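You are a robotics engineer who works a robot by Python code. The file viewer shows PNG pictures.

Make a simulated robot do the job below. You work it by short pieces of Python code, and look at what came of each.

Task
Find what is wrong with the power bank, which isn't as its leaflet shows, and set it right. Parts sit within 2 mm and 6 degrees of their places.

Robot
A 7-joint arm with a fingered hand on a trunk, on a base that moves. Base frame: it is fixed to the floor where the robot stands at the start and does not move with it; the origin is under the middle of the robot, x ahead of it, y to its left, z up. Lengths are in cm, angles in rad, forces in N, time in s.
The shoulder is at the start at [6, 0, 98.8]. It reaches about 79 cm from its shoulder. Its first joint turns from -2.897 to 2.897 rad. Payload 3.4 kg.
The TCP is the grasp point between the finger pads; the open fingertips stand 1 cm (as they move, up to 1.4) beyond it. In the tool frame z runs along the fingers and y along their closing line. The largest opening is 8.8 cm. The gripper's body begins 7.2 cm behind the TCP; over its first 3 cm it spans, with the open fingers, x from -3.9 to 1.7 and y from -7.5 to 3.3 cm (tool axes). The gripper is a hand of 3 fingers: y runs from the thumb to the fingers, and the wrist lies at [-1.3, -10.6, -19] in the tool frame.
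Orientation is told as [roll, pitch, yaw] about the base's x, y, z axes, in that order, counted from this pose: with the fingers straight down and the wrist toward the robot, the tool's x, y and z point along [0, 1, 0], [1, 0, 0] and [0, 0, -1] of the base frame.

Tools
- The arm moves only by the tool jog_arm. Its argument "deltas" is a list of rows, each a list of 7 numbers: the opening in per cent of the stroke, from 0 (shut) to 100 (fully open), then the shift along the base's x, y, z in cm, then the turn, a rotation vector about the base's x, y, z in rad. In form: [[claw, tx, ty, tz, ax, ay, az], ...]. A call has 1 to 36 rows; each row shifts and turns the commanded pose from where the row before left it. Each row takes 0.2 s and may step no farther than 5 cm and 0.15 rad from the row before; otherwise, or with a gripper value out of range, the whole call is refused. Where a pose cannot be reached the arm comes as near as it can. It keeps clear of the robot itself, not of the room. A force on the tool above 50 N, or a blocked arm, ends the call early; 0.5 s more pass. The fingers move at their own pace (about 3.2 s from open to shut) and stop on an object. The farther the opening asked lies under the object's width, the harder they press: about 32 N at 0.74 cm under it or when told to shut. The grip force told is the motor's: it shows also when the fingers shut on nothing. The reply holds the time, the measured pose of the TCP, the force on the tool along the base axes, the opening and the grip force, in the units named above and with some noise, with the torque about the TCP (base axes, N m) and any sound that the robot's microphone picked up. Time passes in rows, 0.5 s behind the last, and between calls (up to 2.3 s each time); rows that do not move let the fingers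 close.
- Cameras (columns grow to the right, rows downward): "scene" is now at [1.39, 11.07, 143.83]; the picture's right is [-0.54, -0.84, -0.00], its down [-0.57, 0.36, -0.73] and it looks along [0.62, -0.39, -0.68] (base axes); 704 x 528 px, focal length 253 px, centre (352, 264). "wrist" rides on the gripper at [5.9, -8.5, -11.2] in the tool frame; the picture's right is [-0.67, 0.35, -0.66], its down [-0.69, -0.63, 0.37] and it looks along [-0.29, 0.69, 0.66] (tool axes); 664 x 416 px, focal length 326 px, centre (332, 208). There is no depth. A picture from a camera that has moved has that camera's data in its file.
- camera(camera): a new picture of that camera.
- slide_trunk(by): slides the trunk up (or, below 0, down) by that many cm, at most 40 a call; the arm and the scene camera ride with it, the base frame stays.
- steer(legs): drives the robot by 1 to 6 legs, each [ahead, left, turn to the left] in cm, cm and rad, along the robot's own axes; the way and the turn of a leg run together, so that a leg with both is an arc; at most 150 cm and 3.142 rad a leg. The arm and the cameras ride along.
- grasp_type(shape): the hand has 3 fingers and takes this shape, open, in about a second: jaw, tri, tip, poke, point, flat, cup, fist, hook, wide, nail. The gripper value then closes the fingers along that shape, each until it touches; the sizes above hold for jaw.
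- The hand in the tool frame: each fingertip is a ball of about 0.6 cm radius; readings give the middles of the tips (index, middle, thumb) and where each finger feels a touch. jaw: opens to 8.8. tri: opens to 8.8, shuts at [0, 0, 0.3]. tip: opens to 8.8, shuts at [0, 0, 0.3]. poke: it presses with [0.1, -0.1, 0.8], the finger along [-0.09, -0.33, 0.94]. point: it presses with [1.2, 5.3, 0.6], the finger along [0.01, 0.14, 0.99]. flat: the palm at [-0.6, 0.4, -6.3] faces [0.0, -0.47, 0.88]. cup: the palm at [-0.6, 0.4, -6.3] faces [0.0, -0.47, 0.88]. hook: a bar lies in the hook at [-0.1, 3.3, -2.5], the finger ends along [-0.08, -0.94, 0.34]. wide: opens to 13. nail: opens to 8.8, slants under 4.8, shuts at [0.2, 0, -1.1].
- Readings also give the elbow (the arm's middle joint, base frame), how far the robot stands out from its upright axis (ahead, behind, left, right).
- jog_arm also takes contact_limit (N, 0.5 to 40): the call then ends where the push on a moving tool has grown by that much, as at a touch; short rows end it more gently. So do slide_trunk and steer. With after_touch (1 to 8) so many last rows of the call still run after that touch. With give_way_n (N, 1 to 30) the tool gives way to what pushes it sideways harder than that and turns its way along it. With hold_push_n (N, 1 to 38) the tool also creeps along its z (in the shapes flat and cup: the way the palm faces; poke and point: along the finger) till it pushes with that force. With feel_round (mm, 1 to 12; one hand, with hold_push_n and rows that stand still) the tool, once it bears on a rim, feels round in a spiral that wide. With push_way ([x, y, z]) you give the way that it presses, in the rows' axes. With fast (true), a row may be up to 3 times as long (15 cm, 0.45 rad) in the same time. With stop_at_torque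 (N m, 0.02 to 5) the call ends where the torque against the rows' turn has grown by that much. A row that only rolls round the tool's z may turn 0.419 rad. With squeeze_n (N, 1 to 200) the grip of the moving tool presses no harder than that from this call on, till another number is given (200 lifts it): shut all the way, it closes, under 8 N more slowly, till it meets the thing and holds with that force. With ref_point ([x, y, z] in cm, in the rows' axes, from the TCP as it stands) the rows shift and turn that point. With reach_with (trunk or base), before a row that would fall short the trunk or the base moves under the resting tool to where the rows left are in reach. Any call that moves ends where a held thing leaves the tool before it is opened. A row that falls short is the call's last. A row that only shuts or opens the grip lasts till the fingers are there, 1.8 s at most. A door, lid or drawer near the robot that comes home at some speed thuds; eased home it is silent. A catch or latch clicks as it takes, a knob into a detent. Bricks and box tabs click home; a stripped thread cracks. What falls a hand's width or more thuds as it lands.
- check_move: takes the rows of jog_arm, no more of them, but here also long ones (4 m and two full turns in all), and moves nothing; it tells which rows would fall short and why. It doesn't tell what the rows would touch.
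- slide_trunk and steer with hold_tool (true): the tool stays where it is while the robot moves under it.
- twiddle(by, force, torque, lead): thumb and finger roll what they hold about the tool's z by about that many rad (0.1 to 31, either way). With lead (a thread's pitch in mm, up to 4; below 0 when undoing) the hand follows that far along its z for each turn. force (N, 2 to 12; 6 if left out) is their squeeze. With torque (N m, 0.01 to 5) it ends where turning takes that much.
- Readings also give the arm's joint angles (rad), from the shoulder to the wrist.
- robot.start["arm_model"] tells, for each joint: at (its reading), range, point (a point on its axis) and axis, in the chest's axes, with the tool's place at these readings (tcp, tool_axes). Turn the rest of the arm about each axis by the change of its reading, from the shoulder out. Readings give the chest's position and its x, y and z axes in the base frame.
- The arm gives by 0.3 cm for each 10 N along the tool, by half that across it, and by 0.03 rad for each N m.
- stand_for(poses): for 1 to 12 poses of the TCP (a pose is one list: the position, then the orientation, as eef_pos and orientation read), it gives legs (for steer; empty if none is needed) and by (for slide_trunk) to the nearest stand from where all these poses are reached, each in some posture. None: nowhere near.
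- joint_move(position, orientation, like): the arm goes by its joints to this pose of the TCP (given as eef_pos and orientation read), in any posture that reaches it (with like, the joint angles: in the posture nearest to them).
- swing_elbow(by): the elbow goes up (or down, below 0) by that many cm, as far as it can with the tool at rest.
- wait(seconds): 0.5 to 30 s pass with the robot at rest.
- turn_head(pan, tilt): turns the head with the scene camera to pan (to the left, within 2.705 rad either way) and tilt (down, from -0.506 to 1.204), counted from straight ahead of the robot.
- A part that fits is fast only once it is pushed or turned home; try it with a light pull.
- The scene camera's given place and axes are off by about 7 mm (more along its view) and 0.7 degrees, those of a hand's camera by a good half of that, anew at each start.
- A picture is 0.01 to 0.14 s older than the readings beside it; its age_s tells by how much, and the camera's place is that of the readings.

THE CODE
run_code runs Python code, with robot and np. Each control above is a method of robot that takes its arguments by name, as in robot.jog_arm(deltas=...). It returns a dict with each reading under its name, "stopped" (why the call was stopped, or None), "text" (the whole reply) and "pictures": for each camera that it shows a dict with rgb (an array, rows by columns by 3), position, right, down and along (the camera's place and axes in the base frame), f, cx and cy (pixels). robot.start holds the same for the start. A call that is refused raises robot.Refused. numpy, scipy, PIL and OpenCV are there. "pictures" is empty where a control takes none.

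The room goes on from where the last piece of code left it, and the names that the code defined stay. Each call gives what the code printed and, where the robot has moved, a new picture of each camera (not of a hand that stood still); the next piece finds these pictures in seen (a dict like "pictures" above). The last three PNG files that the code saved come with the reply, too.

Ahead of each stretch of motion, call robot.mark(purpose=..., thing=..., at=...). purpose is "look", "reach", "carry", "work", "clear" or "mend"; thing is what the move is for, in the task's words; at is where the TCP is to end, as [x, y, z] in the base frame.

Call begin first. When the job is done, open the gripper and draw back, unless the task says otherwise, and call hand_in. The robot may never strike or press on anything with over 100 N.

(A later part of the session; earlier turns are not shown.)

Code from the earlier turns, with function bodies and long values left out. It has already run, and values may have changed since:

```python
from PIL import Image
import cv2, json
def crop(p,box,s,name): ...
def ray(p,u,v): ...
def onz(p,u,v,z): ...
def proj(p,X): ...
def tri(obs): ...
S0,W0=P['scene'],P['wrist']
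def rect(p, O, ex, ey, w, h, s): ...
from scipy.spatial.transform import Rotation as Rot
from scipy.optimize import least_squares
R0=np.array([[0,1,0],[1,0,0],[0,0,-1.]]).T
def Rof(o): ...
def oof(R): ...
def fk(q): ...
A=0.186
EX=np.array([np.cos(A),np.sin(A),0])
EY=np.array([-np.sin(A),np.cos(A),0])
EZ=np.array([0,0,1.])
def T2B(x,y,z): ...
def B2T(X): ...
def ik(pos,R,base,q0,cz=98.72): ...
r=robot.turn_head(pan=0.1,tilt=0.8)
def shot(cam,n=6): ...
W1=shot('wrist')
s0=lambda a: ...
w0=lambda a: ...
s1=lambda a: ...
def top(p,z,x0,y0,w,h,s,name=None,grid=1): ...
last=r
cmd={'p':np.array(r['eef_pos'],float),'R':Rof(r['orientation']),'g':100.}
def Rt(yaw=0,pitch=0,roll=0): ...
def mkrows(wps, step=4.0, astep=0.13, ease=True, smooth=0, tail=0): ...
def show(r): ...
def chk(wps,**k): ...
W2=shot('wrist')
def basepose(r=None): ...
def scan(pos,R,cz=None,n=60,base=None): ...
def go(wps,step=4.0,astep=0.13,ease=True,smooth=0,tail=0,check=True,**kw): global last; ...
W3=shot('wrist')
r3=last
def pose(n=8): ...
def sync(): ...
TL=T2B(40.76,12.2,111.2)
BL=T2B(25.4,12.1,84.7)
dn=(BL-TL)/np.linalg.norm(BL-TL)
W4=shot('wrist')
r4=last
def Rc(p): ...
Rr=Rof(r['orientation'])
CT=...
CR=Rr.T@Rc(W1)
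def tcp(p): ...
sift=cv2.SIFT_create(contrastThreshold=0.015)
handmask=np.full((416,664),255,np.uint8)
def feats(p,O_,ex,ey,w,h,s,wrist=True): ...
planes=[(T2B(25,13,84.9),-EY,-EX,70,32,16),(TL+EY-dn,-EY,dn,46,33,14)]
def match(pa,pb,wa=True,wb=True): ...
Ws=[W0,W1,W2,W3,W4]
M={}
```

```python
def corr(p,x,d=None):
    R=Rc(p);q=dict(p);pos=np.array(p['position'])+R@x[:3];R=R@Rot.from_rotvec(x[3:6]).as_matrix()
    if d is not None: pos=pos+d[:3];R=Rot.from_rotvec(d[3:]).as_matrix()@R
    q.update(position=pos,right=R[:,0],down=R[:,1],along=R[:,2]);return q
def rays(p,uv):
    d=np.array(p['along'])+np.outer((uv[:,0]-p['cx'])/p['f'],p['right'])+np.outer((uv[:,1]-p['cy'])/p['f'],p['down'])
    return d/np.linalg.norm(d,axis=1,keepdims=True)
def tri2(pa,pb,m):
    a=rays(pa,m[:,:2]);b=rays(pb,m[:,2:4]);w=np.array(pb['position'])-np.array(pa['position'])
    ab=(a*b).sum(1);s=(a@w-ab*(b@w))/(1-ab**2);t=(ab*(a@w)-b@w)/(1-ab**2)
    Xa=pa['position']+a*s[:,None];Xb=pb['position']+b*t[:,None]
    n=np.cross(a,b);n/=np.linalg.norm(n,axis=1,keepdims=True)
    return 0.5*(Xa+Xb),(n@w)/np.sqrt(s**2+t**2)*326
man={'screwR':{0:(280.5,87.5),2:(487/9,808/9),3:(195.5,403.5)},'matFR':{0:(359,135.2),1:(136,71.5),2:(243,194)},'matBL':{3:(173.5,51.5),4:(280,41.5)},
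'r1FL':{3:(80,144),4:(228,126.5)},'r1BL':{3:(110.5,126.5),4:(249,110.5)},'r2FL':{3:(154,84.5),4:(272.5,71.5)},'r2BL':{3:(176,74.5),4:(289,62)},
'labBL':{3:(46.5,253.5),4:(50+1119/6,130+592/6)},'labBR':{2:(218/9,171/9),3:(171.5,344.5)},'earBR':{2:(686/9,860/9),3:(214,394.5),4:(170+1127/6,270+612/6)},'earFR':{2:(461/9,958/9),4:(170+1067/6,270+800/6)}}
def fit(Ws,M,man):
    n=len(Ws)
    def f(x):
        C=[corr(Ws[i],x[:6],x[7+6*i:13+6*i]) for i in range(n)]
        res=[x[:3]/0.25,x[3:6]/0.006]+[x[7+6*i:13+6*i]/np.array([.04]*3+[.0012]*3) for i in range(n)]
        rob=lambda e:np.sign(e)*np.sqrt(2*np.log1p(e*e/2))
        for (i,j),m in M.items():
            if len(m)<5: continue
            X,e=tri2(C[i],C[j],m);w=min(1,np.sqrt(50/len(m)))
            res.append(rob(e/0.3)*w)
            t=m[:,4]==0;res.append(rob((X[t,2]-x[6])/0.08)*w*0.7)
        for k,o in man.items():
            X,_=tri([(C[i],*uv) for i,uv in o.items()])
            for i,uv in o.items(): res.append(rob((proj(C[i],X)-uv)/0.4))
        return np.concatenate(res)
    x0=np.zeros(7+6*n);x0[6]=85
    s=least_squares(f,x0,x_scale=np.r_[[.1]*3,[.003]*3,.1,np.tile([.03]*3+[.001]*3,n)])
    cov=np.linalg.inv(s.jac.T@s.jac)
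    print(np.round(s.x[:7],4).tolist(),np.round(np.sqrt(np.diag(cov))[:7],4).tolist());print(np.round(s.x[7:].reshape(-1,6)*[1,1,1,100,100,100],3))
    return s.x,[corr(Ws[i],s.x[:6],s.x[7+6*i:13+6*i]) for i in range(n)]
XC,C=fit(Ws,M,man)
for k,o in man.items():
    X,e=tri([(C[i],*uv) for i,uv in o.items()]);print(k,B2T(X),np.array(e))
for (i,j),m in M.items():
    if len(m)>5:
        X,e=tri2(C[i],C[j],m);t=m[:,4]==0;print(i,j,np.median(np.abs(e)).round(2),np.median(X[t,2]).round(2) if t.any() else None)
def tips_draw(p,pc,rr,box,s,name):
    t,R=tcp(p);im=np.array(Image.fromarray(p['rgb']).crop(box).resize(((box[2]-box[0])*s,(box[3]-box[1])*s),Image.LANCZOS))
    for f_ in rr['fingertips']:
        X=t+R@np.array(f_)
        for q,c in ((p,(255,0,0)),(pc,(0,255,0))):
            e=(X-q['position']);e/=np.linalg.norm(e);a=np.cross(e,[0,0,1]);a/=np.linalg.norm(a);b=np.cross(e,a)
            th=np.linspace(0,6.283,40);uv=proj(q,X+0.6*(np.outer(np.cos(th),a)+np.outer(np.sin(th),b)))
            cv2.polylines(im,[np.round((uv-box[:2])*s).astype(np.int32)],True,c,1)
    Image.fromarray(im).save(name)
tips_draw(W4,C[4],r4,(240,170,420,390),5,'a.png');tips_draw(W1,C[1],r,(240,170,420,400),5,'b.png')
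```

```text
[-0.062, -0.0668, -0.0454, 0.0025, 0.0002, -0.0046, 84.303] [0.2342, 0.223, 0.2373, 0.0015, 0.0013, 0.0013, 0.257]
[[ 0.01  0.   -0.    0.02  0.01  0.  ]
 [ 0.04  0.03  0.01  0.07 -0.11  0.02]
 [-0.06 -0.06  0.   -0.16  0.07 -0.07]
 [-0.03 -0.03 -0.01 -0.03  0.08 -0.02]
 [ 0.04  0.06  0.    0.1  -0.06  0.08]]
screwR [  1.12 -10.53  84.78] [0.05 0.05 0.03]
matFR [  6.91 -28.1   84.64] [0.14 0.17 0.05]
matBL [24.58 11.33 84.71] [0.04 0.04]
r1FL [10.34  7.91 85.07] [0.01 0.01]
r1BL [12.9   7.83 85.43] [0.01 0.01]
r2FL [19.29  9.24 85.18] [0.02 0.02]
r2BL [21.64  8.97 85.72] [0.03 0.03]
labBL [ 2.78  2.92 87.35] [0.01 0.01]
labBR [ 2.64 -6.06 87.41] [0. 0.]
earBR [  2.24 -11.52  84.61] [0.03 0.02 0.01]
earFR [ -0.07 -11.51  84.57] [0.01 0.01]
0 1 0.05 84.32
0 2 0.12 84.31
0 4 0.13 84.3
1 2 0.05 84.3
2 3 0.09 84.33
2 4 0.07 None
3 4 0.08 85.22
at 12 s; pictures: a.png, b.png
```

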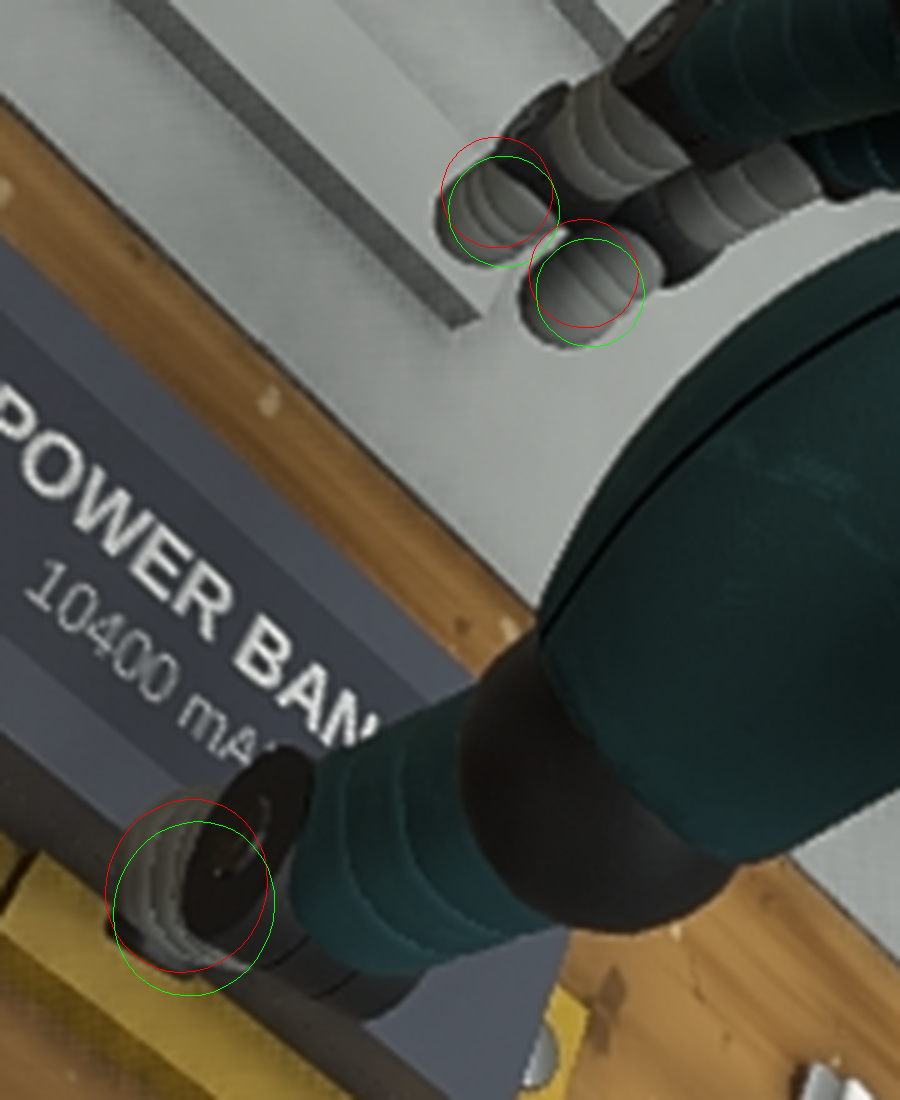

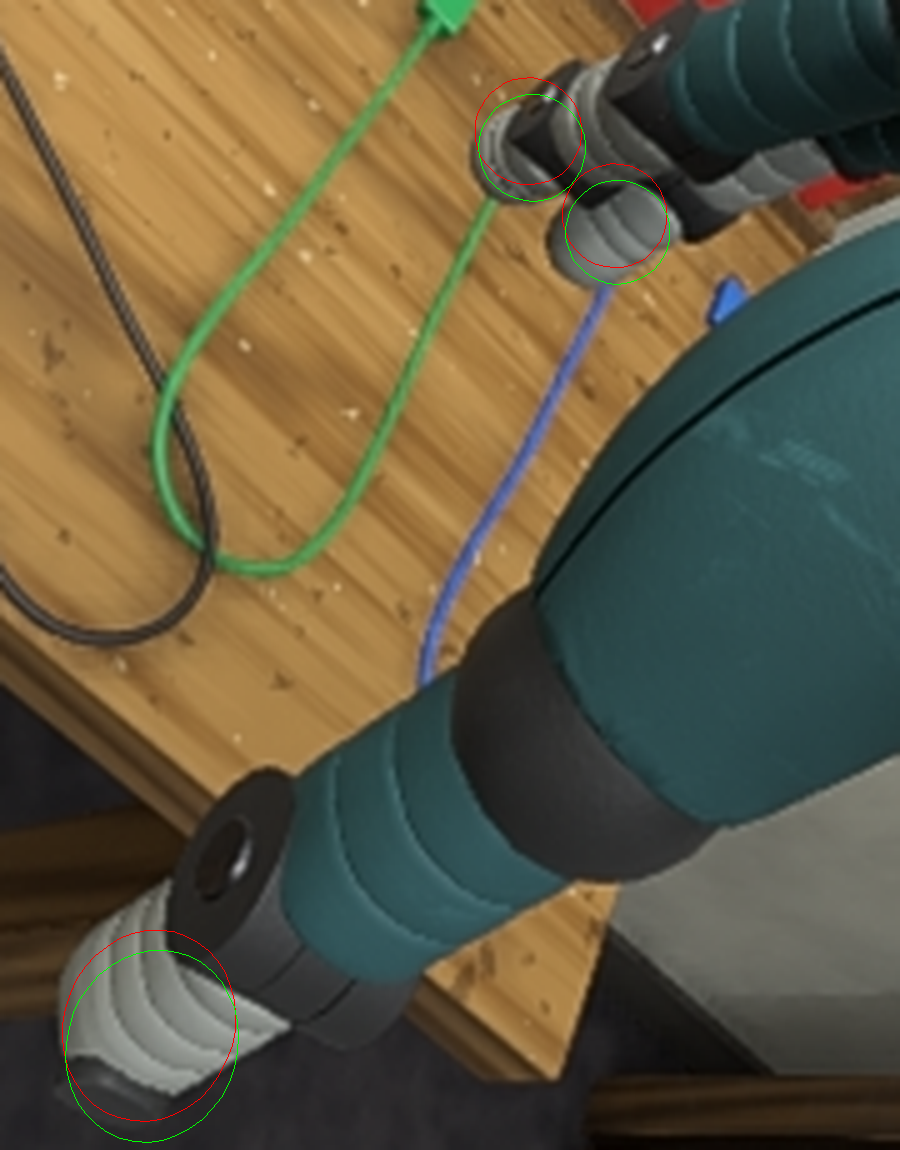

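```python
ims=[top(C[i],87.38,5,12,24,9,52) for i in (4,3,2)]
Image.fromarray(np.vstack(ims)).save('a.png')
ims=[top(C[i],85.3,25,12,42,20,30,grid=2) for i in (3,2)]
Image.fromarray(np.vstack(ims)).save('b.png')
def side(p,x,y0,z0,w,h,s):
    im=rect(p,T2B(x,y0,z0),-EY,-EZ,w,h,s).copy()
    for z in np.arange(np.ceil(z0-h),z0+1e-6,0.5):
        v=int(round((z0-z)*s));cv2.line(im,(0,v),(30,v),(255,0,0),1);cv2.putText(im,'%g'%z,(32,v+4),0,0.4,(255,0,0),1)
    return im
im=side(C[4],-1.1,10,88.5,20,4.5,62);Image.fromarray(np.clip(im*1.8,0,255).astype(np.uint8)).save('c.png')
```

```text
at 12 s; pictures: a.png, b.png, c.png
```

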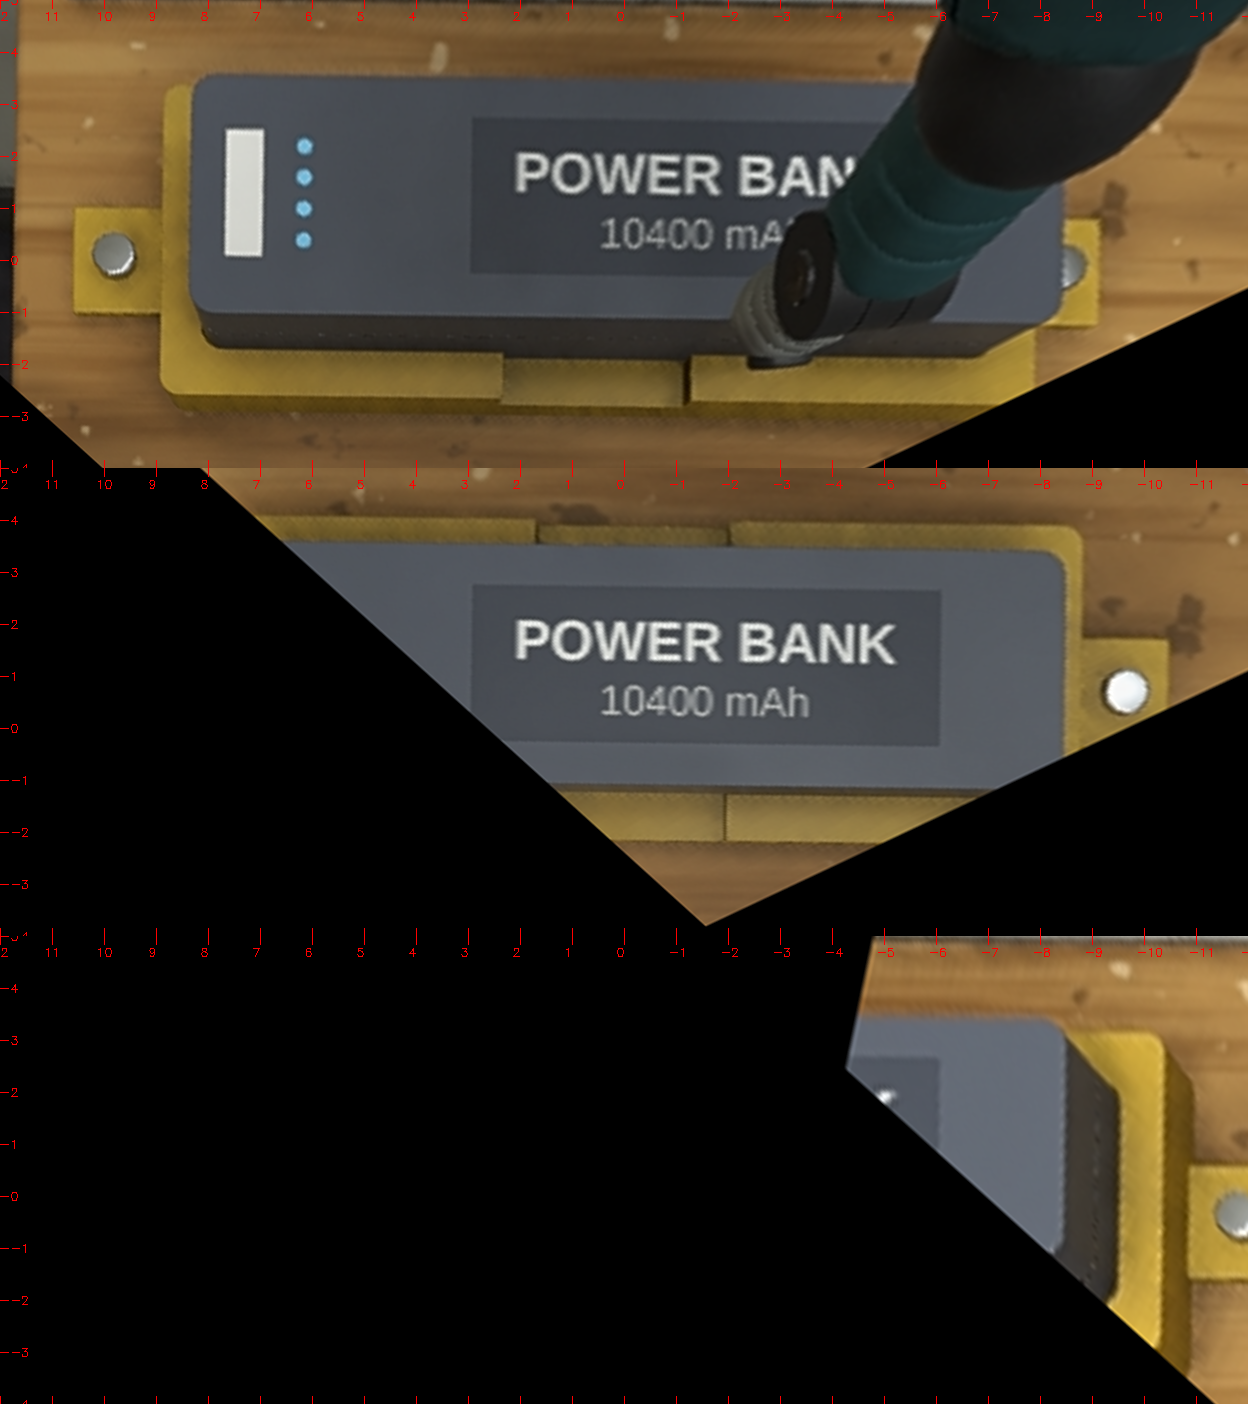

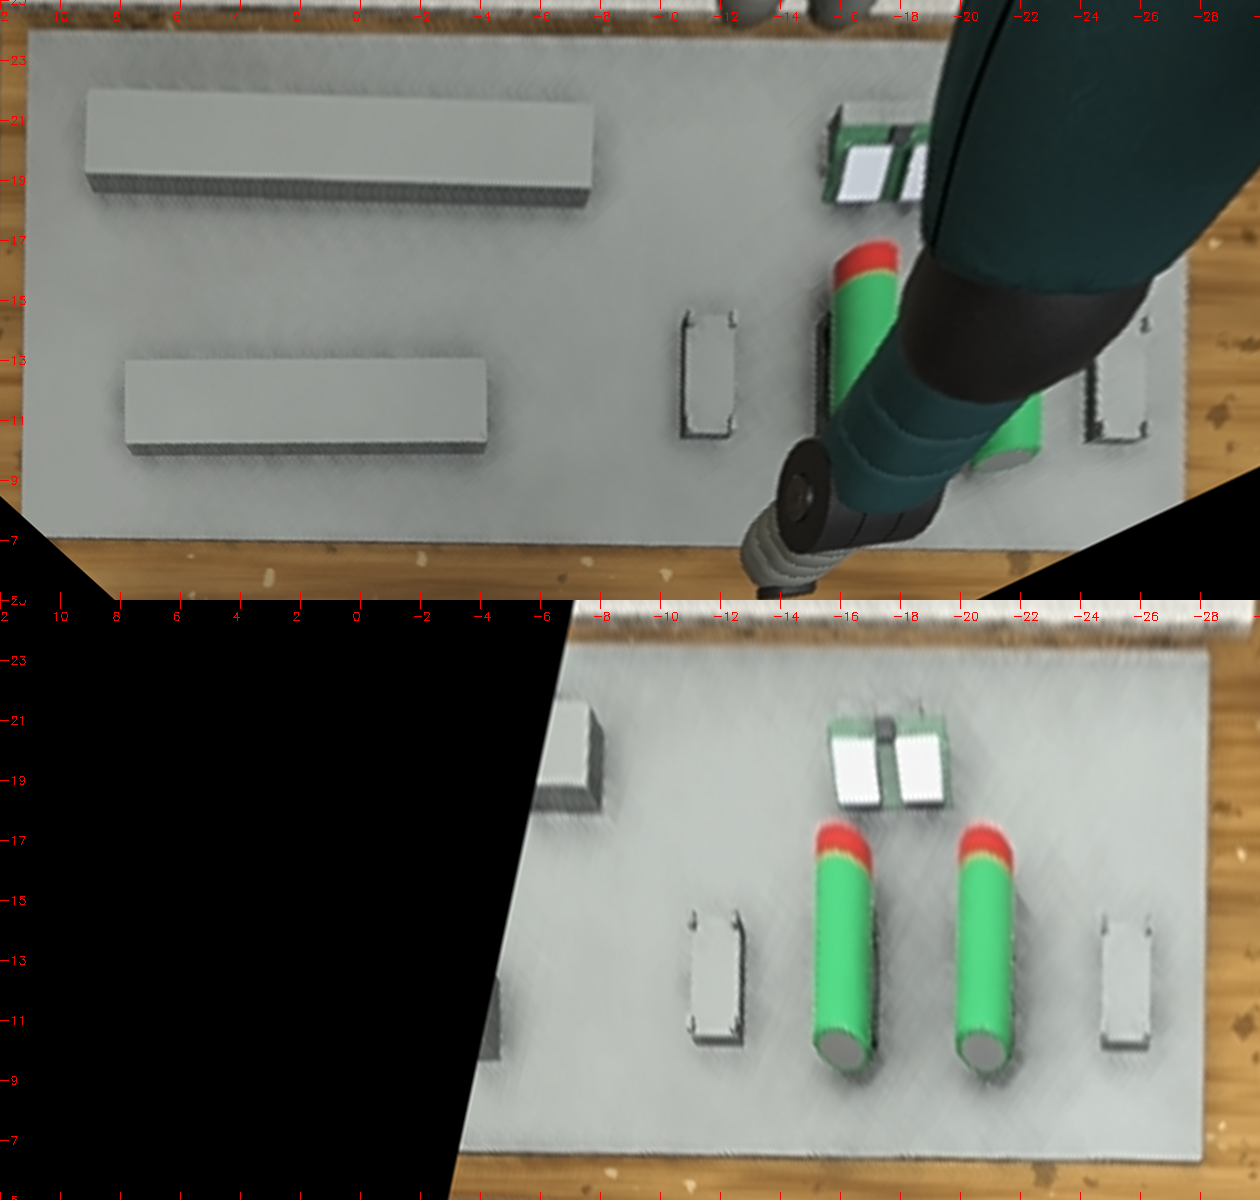

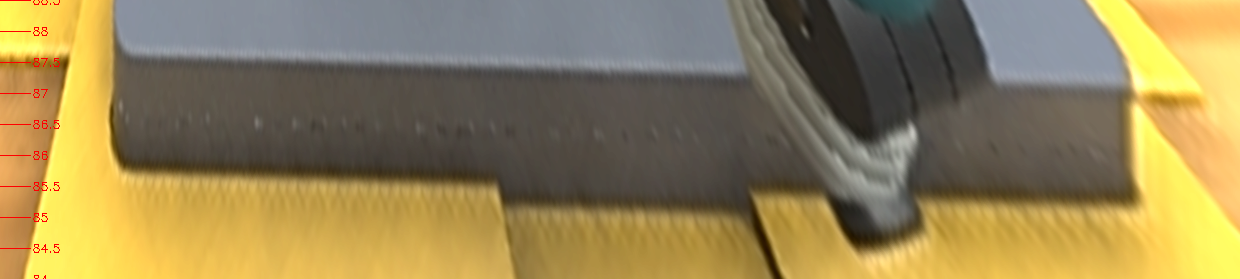

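```python
ps=[robot.camera(camera='wrist')['pictures']['wrist'] for _ in range(5)]
print([p['position'] for p in ps])
CT=np.array([5.88,-8.5,-11.15])
CR=Rot.from_matrix([Rof(rr['orientation']).T@Rc(p) for p,rr in ((W0,robot.start),(W1,r),(W4,r4),(W3,r3))]).mean().as_matrix()
def sync(p=None):
    p=p or shot('wrist');t,R=tcp(p);cmd.update(p=t,R=R);print('sync',B2T(t),np.round(oof(R)-[0,0,A],4).tolist())
def where(p):
    t,R=tcp(p);print('at',B2T(t),np.round(oof(R)-[0,0,A],4).tolist())
sync(W4)
YB=-0.012
robot.mark(purpose="reach",thing="power bank lid",at=list(T2B(1.2,0,87.25)))
go([(T2B(1.2,0,89.5),Rt(YB),68),(T2B(1.2,0,87.25),Rt(YB),66)],step=1.6,tail=1)
W5=shot('wrist');r5=last;where(W5)
tips_draw(W5,corr(W5,XC),r5,(200,150,440,390),5,'a.png')
```

```text
[array([ 52.34,  -4.68, 104.19]), array([ 52.34,  -4.68, 104.19]), array([ 52.34,  -4.68, 104.19]), array([ 52.34,  -4.68, 104.19]), array([ 52.34,  -4.68, 104.19])]
sync [ 0.54 -0.56 93.06] [-0.0022, -0.0012, -0.0042]
t 13.4 T [ 1.31 -0.17 87.14] o [-0.001, 0.001, -0.004] F [-0.1, -0.6, 0.8] M [0.02, -0.03, -0.06] open 5.76 ff 0.0 stopped None
  tips [[0.4, 3.48, 0.4], [-0.93, 3.56, 0.26], [-0.02, -3.57, 0.16]] q [1.077, -0.368, 1.663, 2.253, -0.086, 0.332, 0.766] elbow [29.47, -24.95, 122.73]
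   joints allow a turn about the tool's z of : [0.175, -0.349]
at [ 1.45 -0.02 87.36] [0.0004, -0.0029, -0.004]
at 13 s; pictures: scene, wrist, a.png
```

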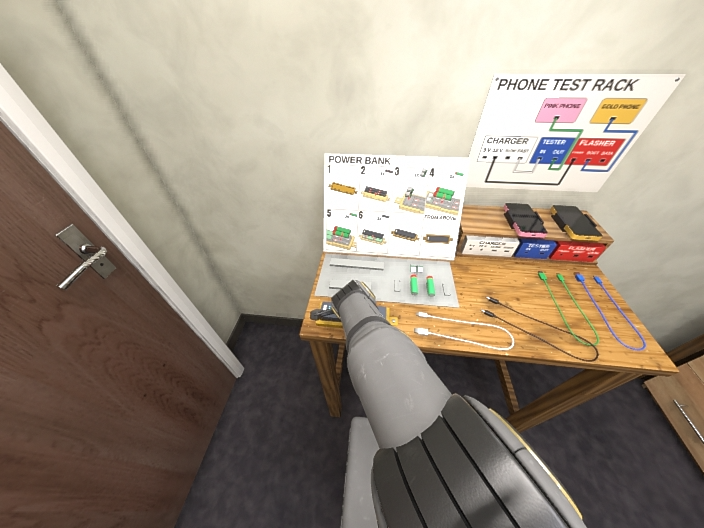

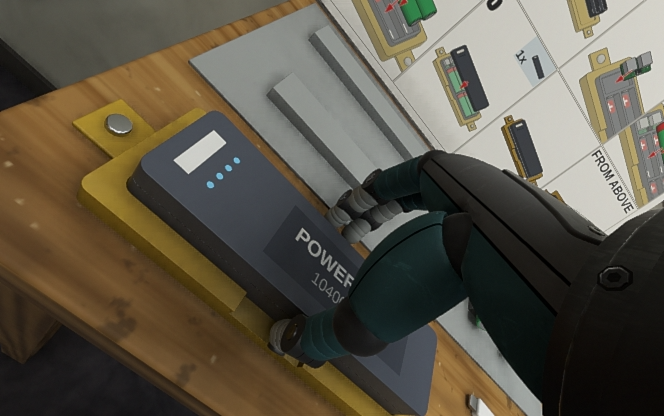

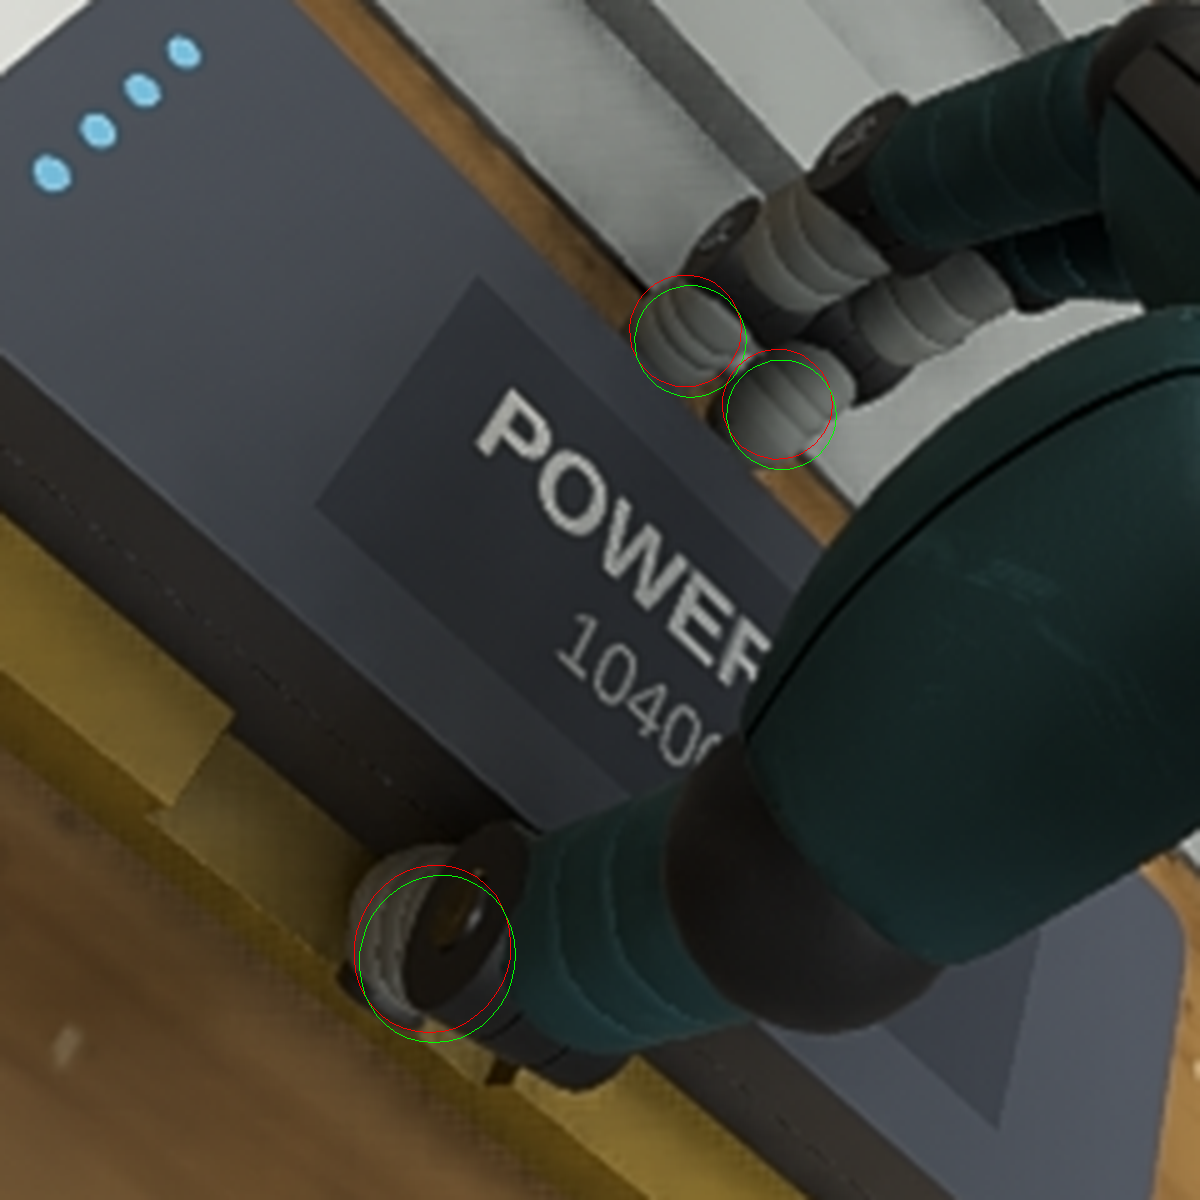

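```python
def gray(im): return cv2.cvtColor(im,cv2.COLOR_RGB2GRAY).astype(np.float32)
def patches(ref,p,pl,pts,half=1.0,srch=0.6,s=30,thr=0.8):
    # match plane patches; returns 3D pts (from ref) and pixels in p
    Xs=[];uv=[]
    ex,ey=pl
    for X in pts:
        ok=True
        for q in (ref,p):
            c=proj(q,np.array([X+ex*a*(half+0.2)+ey*b*(half+0.2) for a in (-1,1) for b in (-1,1)]))
            if (c<1).any() or (c[:,0]>662).any() or (c[:,1]>414).any() or (handmask[c[:,1].astype(int),c[:,0].astype(int)]==0).any(): ok=False;break
        if not ok: continue
        a=gray(rect(ref,X-ex*half-ey*half,ex,ey,2*half,2*half,s));H=half+srch
        b=gray(rect(p,X-ex*H-ey*H,ex,ey,2*H,2*H,s))
        g=np.gradient(cv2.GaussianBlur(a,(0,0),1.5));G=np.array([[np.mean(g[i]*g[j]) for j in (0,1)] for i in (0,1)]);ev=np.linalg.eigvalsh(G)
        if ev[0]<0.06 or ev[0]<0.12*ev[1]: continue
        m=cv2.matchTemplate(b,a,cv2.TM_CCOEFF_NORMED);_,mx,_,(i,j)=cv2.minMaxLoc(m)
        if mx<thr or min(i,j)<1 or max(i,j)>m.shape[0]-2: continue
        di=0.5*(m[j,i-1]-m[j,i+1])/(m[j,i-1]-2*mx+m[j,i+1]);dj=0.5*(m[j-1,i]-m[j+1,i])/(m[j-1,i]-2*mx+m[j+1,i])
        Xs.append(X);uv.append(proj(p,X+ex*((i+di)/s-srch)+ey*((j+dj)/s-srch)))
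    return Xs,uv
# leaflet plane from matches
XL=np.vstack([tri2(C[i],C[j],m[m[:,4]==1])[0] for (i,j),m in M.items() if (m[:,4]==1).sum()>5])
keep=np.ones(len(XL),bool)
for _ in range(5):
    c0=XL[keep].mean(0);nL=np.linalg.svd(XL[keep]-c0)[2][2];d=(XL-c0)@nL;keep=np.abs(d)<2.5*d[keep].std()
print('leaflet',B2T(c0),nL,d[keep].std(),np.arctan2(nL[1],nL[0])%np.pi-A)
lx=np.cross(nL,EZ);lx/=np.linalg.norm(lx);lx*=np.sign(lx@-EY);ly=np.cross(nL,lx);ly*=np.sign(-ly[2])
LP=[c0+lx*a+ly*b for a in np.arange(-24,24,2.5) for b in np.arange(-15,16,2.5)]
LP=[X for X in LP if 86<X[2]<110 and -29<B2T(X)[1]<11]
ZT=84.3
TP=[T2B(a,b,ZT) for a in (-4.5,-3.8) for b in np.arange(-30,11,1.0)]+[T2B(a,b,ZT) for a in np.arange(-3,6,1.) for b in (-14,-15)]
LIDP=[T2B(a,b,87.38) for a in (0.2,1.2,2.2) for b in np.arange(-7,7.5,1.0)]
EARP=[T2B(1.3+a,10.5+b,84.6) for a in (-1,0,1) for b in (0.5,)]
def loc(p,refs,extra=[],verbose=True):
    pc=corr(p,XC);Xs=[];uv=[];cnt=[]
    for ref in refs:
        for pl,pts,kw in [((lx,ly),LP,dict(half=1.5,srch=0.9,s=14)),((-EY,-EX),TP,dict(half=0.9)),((-EY,-EX),extra,dict(half=0.9))]:
            a,b=patches(ref,pc,pl,pts,**kw);Xs+=a;uv+=b;cnt.append(len(a))
    Xs=np.array(Xs);uv=np.array(uv)
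    def f(d):
        e=((proj(corr(p,XC,d),Xs)-uv)/0.4).ravel()
        return np.r_[np.sign(e)*np.sqrt(2*np.log1p(e*e/2)),d[:3]/0.15,d[3:]/0.004]
    s=least_squares(f,np.zeros(6),x_scale=[.1]*3+[.003]*3);q=corr(p,XC,s.x)
    t,R=tcp(corr(p,np.zeros(6),s.x));q['tcp']=t;q['R']=R
    if verbose: print('loc',cnt,'d',np.round(s.x,4).tolist(),'med',np.median(np.abs(proj(q,Xs)-uv)).round(2),'tcp',B2T(t),np.round(oof(R)-[0,0,A],4).tolist())
    return q
C5=loc(W5,[C[3],C[4]],LIDP)
Image.fromarray(np.vstack([top(q,87.38,5,12,24,9,52) for q in (C[4],corr(W5,XC),C5)])).save('a.png')
where(shot('wrist',1))
```

```text
leaflet [31.79 -9.75 96.26] [-0.86 -0.15  0.5 ] 0.07900394830503747 -0.011384695583196935
loc [20, 0, 2, 20, 6, 10] d [-0.1702, 0.0176, -0.1196, -0.0012, 0.0021, 0.0004] med 0.05 tcp [ 1.26  0.02 87.23] [-0.0004, -0.0006, -0.0036]
at [ 1.45 -0.02 87.36] [0.0004, -0.0029, -0.004]
at 13 s; pictures: a.png
```

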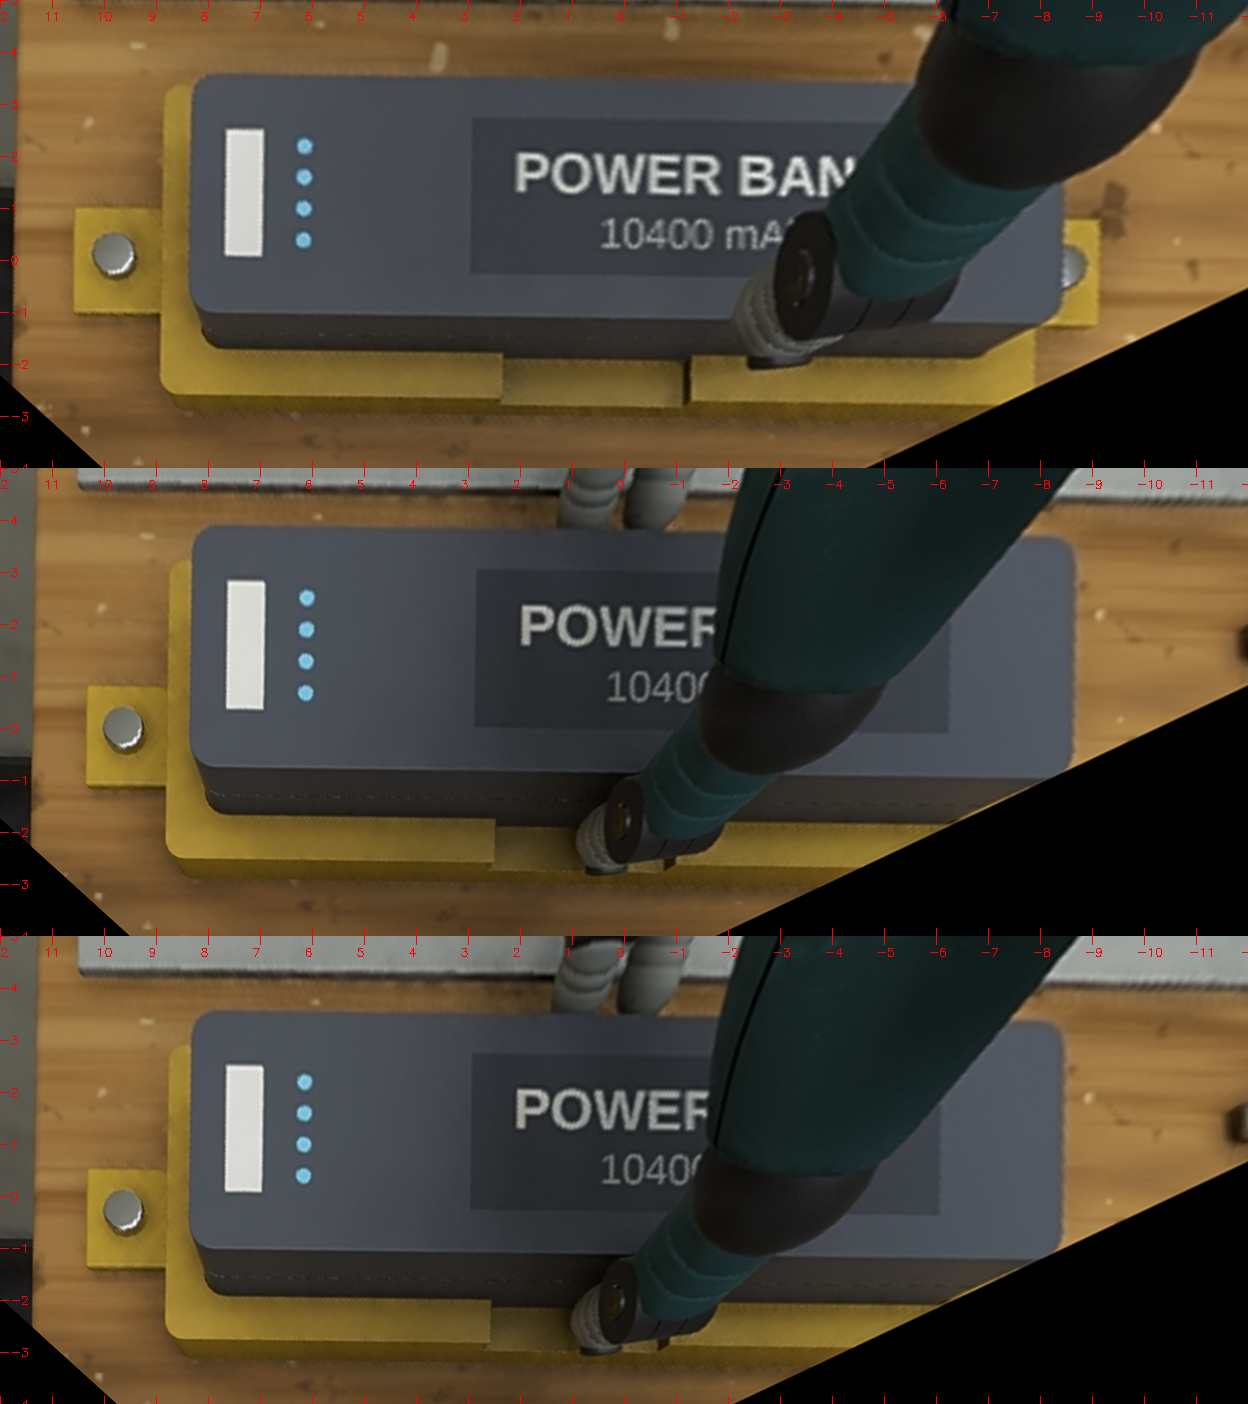

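```python
def grip(g,n=2,**kw):
    global last
    r=robot.jog_arm(deltas=[[float(g),0,0,0,0,0,0]]*n,**kw);last=r;cmd['g']=g;show(r);return r
grip(0,3,squeeze_n=18)
W6=shot('wrist');r6=last;C6=loc(W6,[C[4],C5],LIDP)
crop(W6,(60,80,460,416),3,'a.png')
```

```text
t 16.0 T [ 1.31 -0.16 87.15] o [-0.001, -0.001, -0.002] F [0.9, 0.0, 0.0] M [-0.03, 0.02, 0.04] open 3.73 ff 18.5 stopped None
  tips [[0.36, 2.11, 0.33], [-0.92, 2.23, 0.25], [-0.02, -3.07, 0.32]] q [1.075, -0.368, 1.662, 2.253, -0.086, 0.33, 0.766] elbow [29.47, -24.95, 122.73]
   mean force : [0.15, 0.23, 0.04]
   touch : [[0.42, 1.82, 0.32], [-0.94, 1.82, 0.27], [0.0, -2.82, 0.34]]
   joints allow a turn about the tool's z of : [0.175, -4.189]
loc [19, 6, 10, 26, 6, 8] d [-0.1629, 0.0223, -0.1215, -0.0014, 0.002, 0.0003] med 0.06 tcp [ 1.27  0.03 87.23] [-0.0005, -0.001, -0.0021]
at 16 s; pictures: scene, wrist, a.png
```

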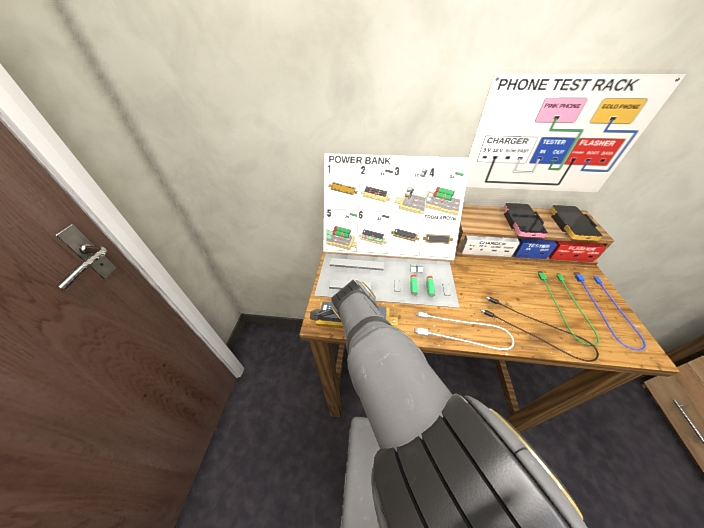

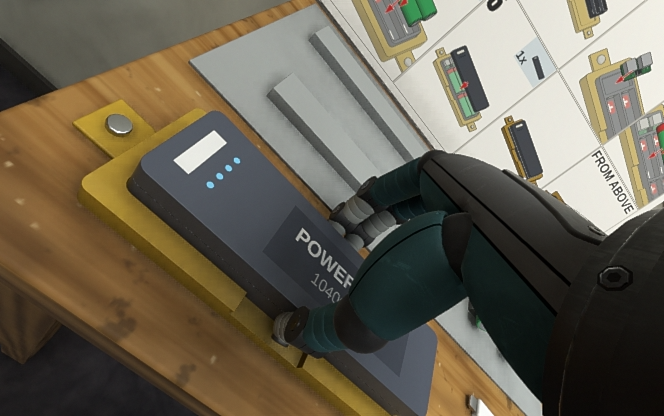

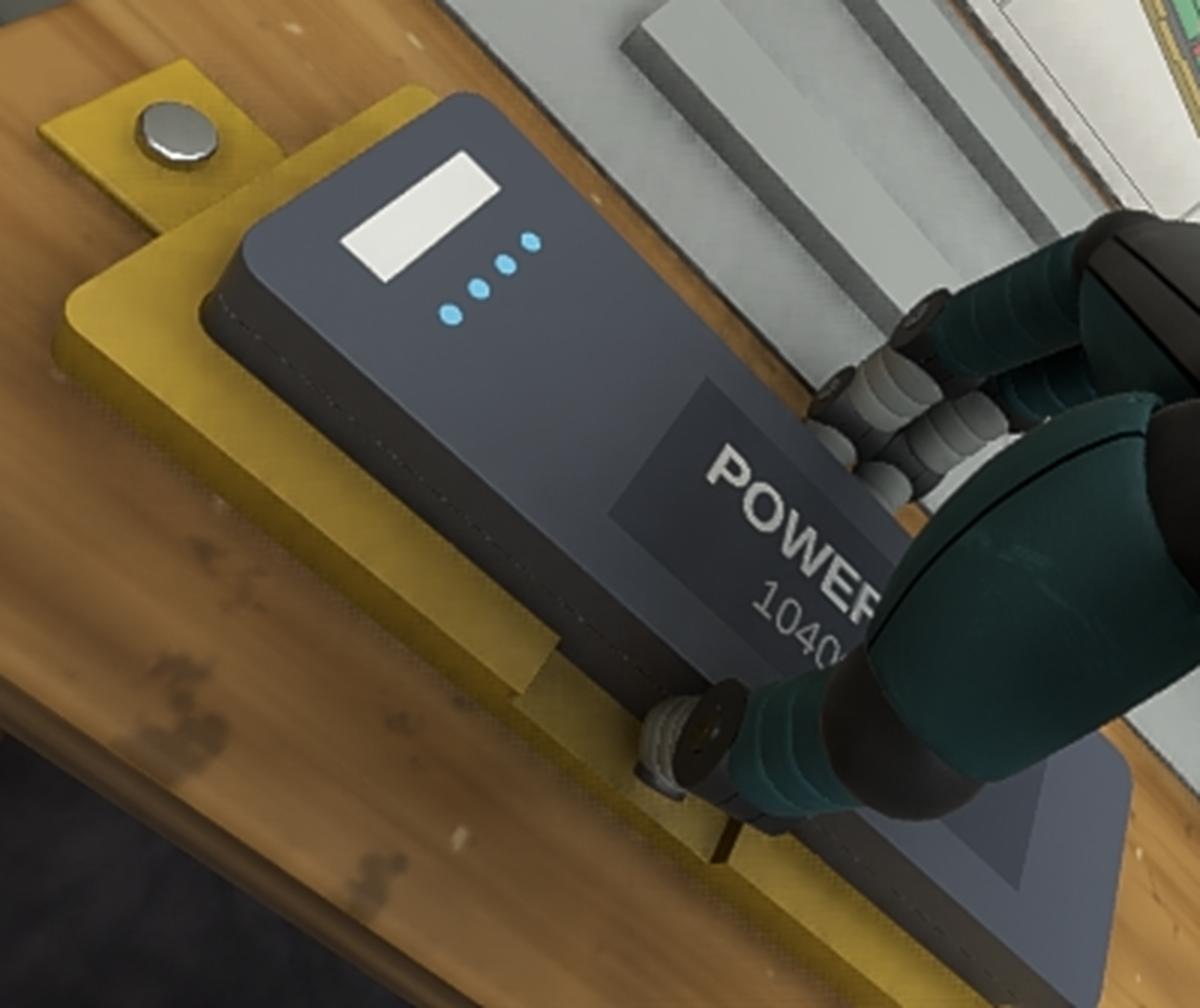

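```python
def camtool(off):
    R=CR@Rot.from_rotvec(XC[3:6]).as_matrix()
    return dict(position=CT+CR@XC[:3]+np.array(off),right=R[:,0],down=R[:,1],along=R[:,2],f=326.,cx=332.,cy=208.)
def tipsim(p,rr,box,s,offs,gain=1.5):
    im=np.array(Image.fromarray(p['rgb']).crop(box).resize(((box[2]-box[0])*s,(box[3]-box[1])*s),Image.LANCZOS))
    im=np.clip(im*gain,0,255).astype(np.uint8)
    for f_ in rr['fingertips']:
        X=np.array(f_)
        for off,c in zip(offs,[(255,0,0),(0,255,0),(0,120,255)]):
            q=camtool(off)
            e=(X-q['position']);e/=np.linalg.norm(e);a=np.cross(e,[0,0,1]);a/=np.linalg.norm(a);b=np.cross(e,a)
            th=np.linspace(0,6.283,40);uv=proj(q,X+0.6*(np.outer(np.cos(th),a)+np.outer(np.sin(th),b)))
            cv2.polylines(im,[np.round((uv-box[:2])*s).astype(np.int32)],True,c,1)
    return im
offs=[[0.0,-0.43,0.0],[0.15,-0.43,-0.5]]
a=np.hstack([tipsim(p,rr,(315,185,385,255),6,offs) for p,rr in ((W1,r),(W4,r4),(W5,r5))])
b=np.hstack([tipsim(p,rr,(243,y,313,y+70),6,offs) for p,rr,y in ((W1,r,335),(W4,r4,312),(W5,r5,305))])
c=np.hstack([tipsim(W6,r6,(315,190,385,260),6,offs),tipsim(W6,r6,(255,290,325,360),6,offs,2.2),tipsim(W3,r3,(243,320,313,390),6,offs)])
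Image.fromarray(np.vstack([a,b,c])).save('a.png')
```

```text
at 16 s; pictures: a.png
```

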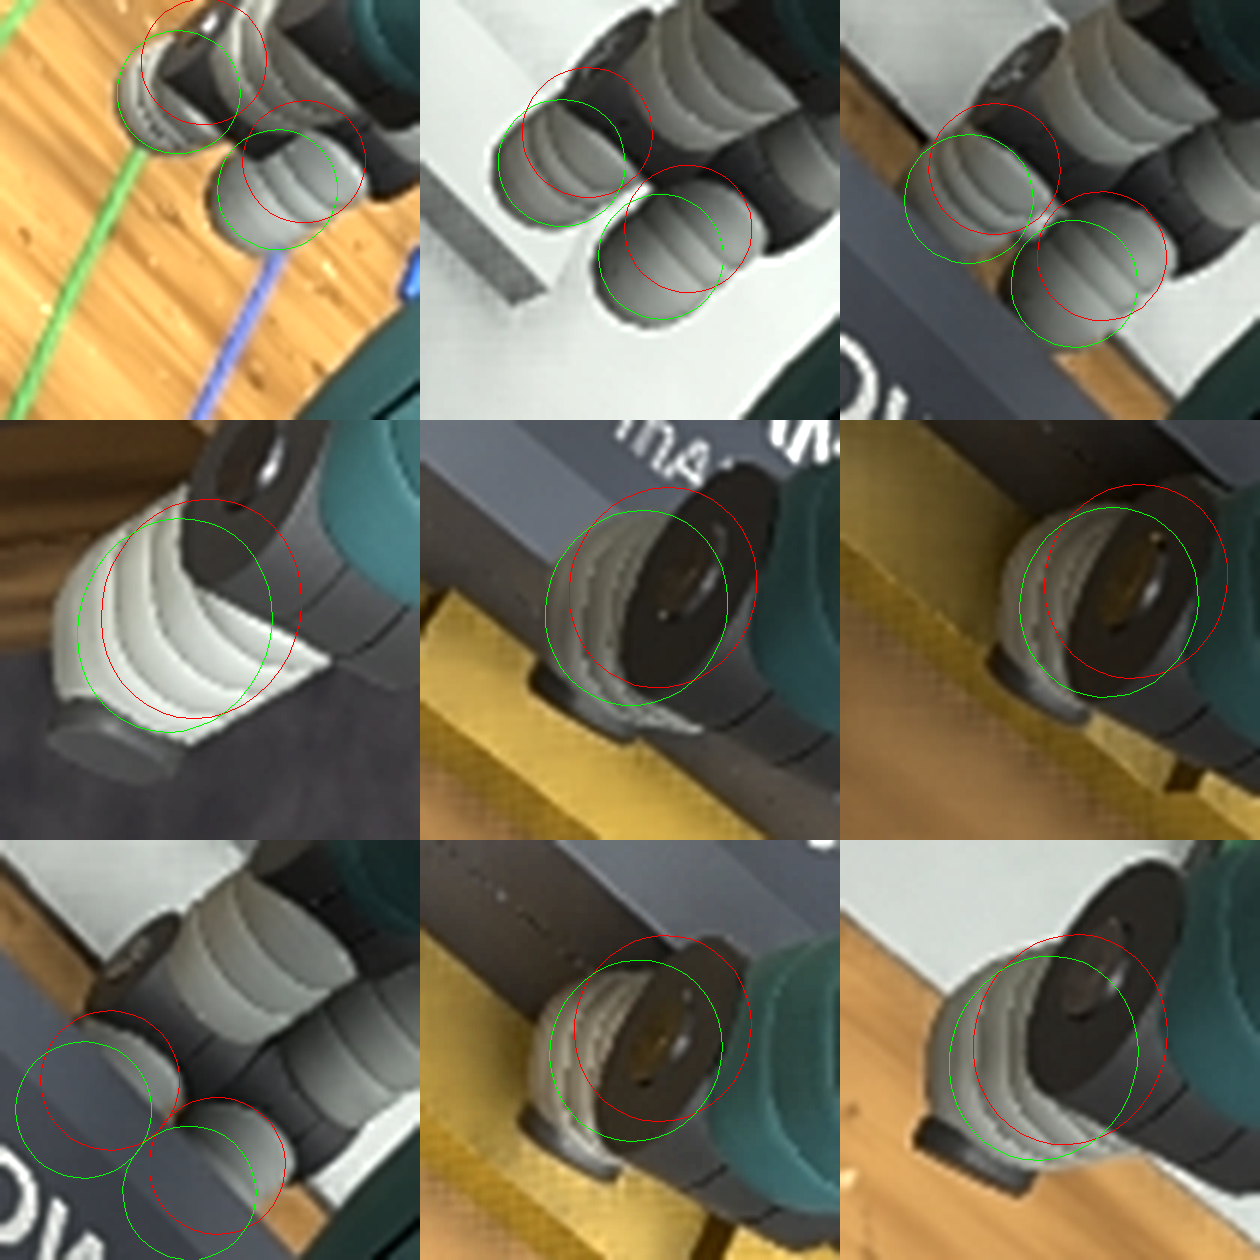

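```python
off=np.array([0.1,-0.43,-0.53]);sh=Rt()@off
XC=XC.copy();XC[:3]+=CR.T@off
for i,q in enumerate(C+[C5,C6]): q['position']=q['position']+(R0@off if i==0 else sh)
LP=[X+sh for X in LP];TP=[X+sh for X in TP];LIDP=[X+sh for X in LIDP];c0=c0+sh;ZT=84.3+sh[2]
robot.mark(purpose="mend",thing="power bank lid",at=list(T2B(0.75,0.05,87.72)))
grip(62,1)
go([(T2B(0.72,0.05,87.72),Rt(YB),62)])
grip(0,3,squeeze_n=18)
W7=shot('wrist');r7=last;C7=loc(W7,[C[4],C5],LIDP)
crop(W7,(60,80,460,416),3,'a.png')
```

```text
t 17.4 T [ 1.29 -0.17 87.19] o [-0.001, -0.001, -0.002] F [0.3, 0.3, 0.1] M [0.02, 0.04, -0.01] open 5.6 ff 0.0 stopped None
  tips [[0.51, 3.31, 0.45], [-0.88, 3.34, 0.41], [-0.09, -3.4, 0.2]] q [1.072, -0.368, 1.658, 2.253, -0.086, 0.332, 0.766] elbow [29.49, -25.27, 123.07]
   mean force : [0.31, 0.17, 0.05]
   joints allow a turn about the tool's z of : [0.175, -4.189]
t 18.1 T [ 0.79 -0.07 87.89] o [-0.001, -0.001, -0.002] F [0.3, -0.1, 1.1] M [0.03, -0.01, 0.0] open 5.58 ff 0.1 stopped None
  tips [[0.51, 3.31, 0.45], [-0.88, 3.34, 0.41], [0.0, -3.4, 0.28]] q [0.995, -0.365, 1.59, 2.26, -0.093, 0.353, 0.773] elbow [28.86, -25.42, 123.19]
   joints allow a turn about the tool's z of : [0.175, -0.349]
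t 19.7 T [ 0.81 -0.05 87.85] o [0.0, -0.001, -0.002] F [1.3, 0.8, -0.4] M [0.01, -0.02, -0.04] open 3.8 ff 17.6 stopped None
  tips [[0.55, 2.52, 0.3], [-0.87, 2.53, 0.35], [-0.03, -2.64, 0.17]] q [0.998, -0.365, 1.592, 2.26, -0.093, 0.351, 0.773] elbow [29.05, -25.64, 122.78]
   mean force : [0.83, 0.19, 0.08]
   touch : [[0.43, 2.21, 0.28], [-0.86, 2.25, 0.4], [0.0, -2.37, 0.16]]
   joints allow a turn about the tool's z of : [0.175, -0.349]
loc [21, 7, 11, 26, 6, 8] d [-0.0348, -0.0606, 0.0284, -0.0011, 0.0014, 0.0003] med 0.05 tcp [ 0.84  0.04 87.86] [-0.0001, -0.0002, -0.0038]
at 20 s; pictures: scene, wrist, a.png
```

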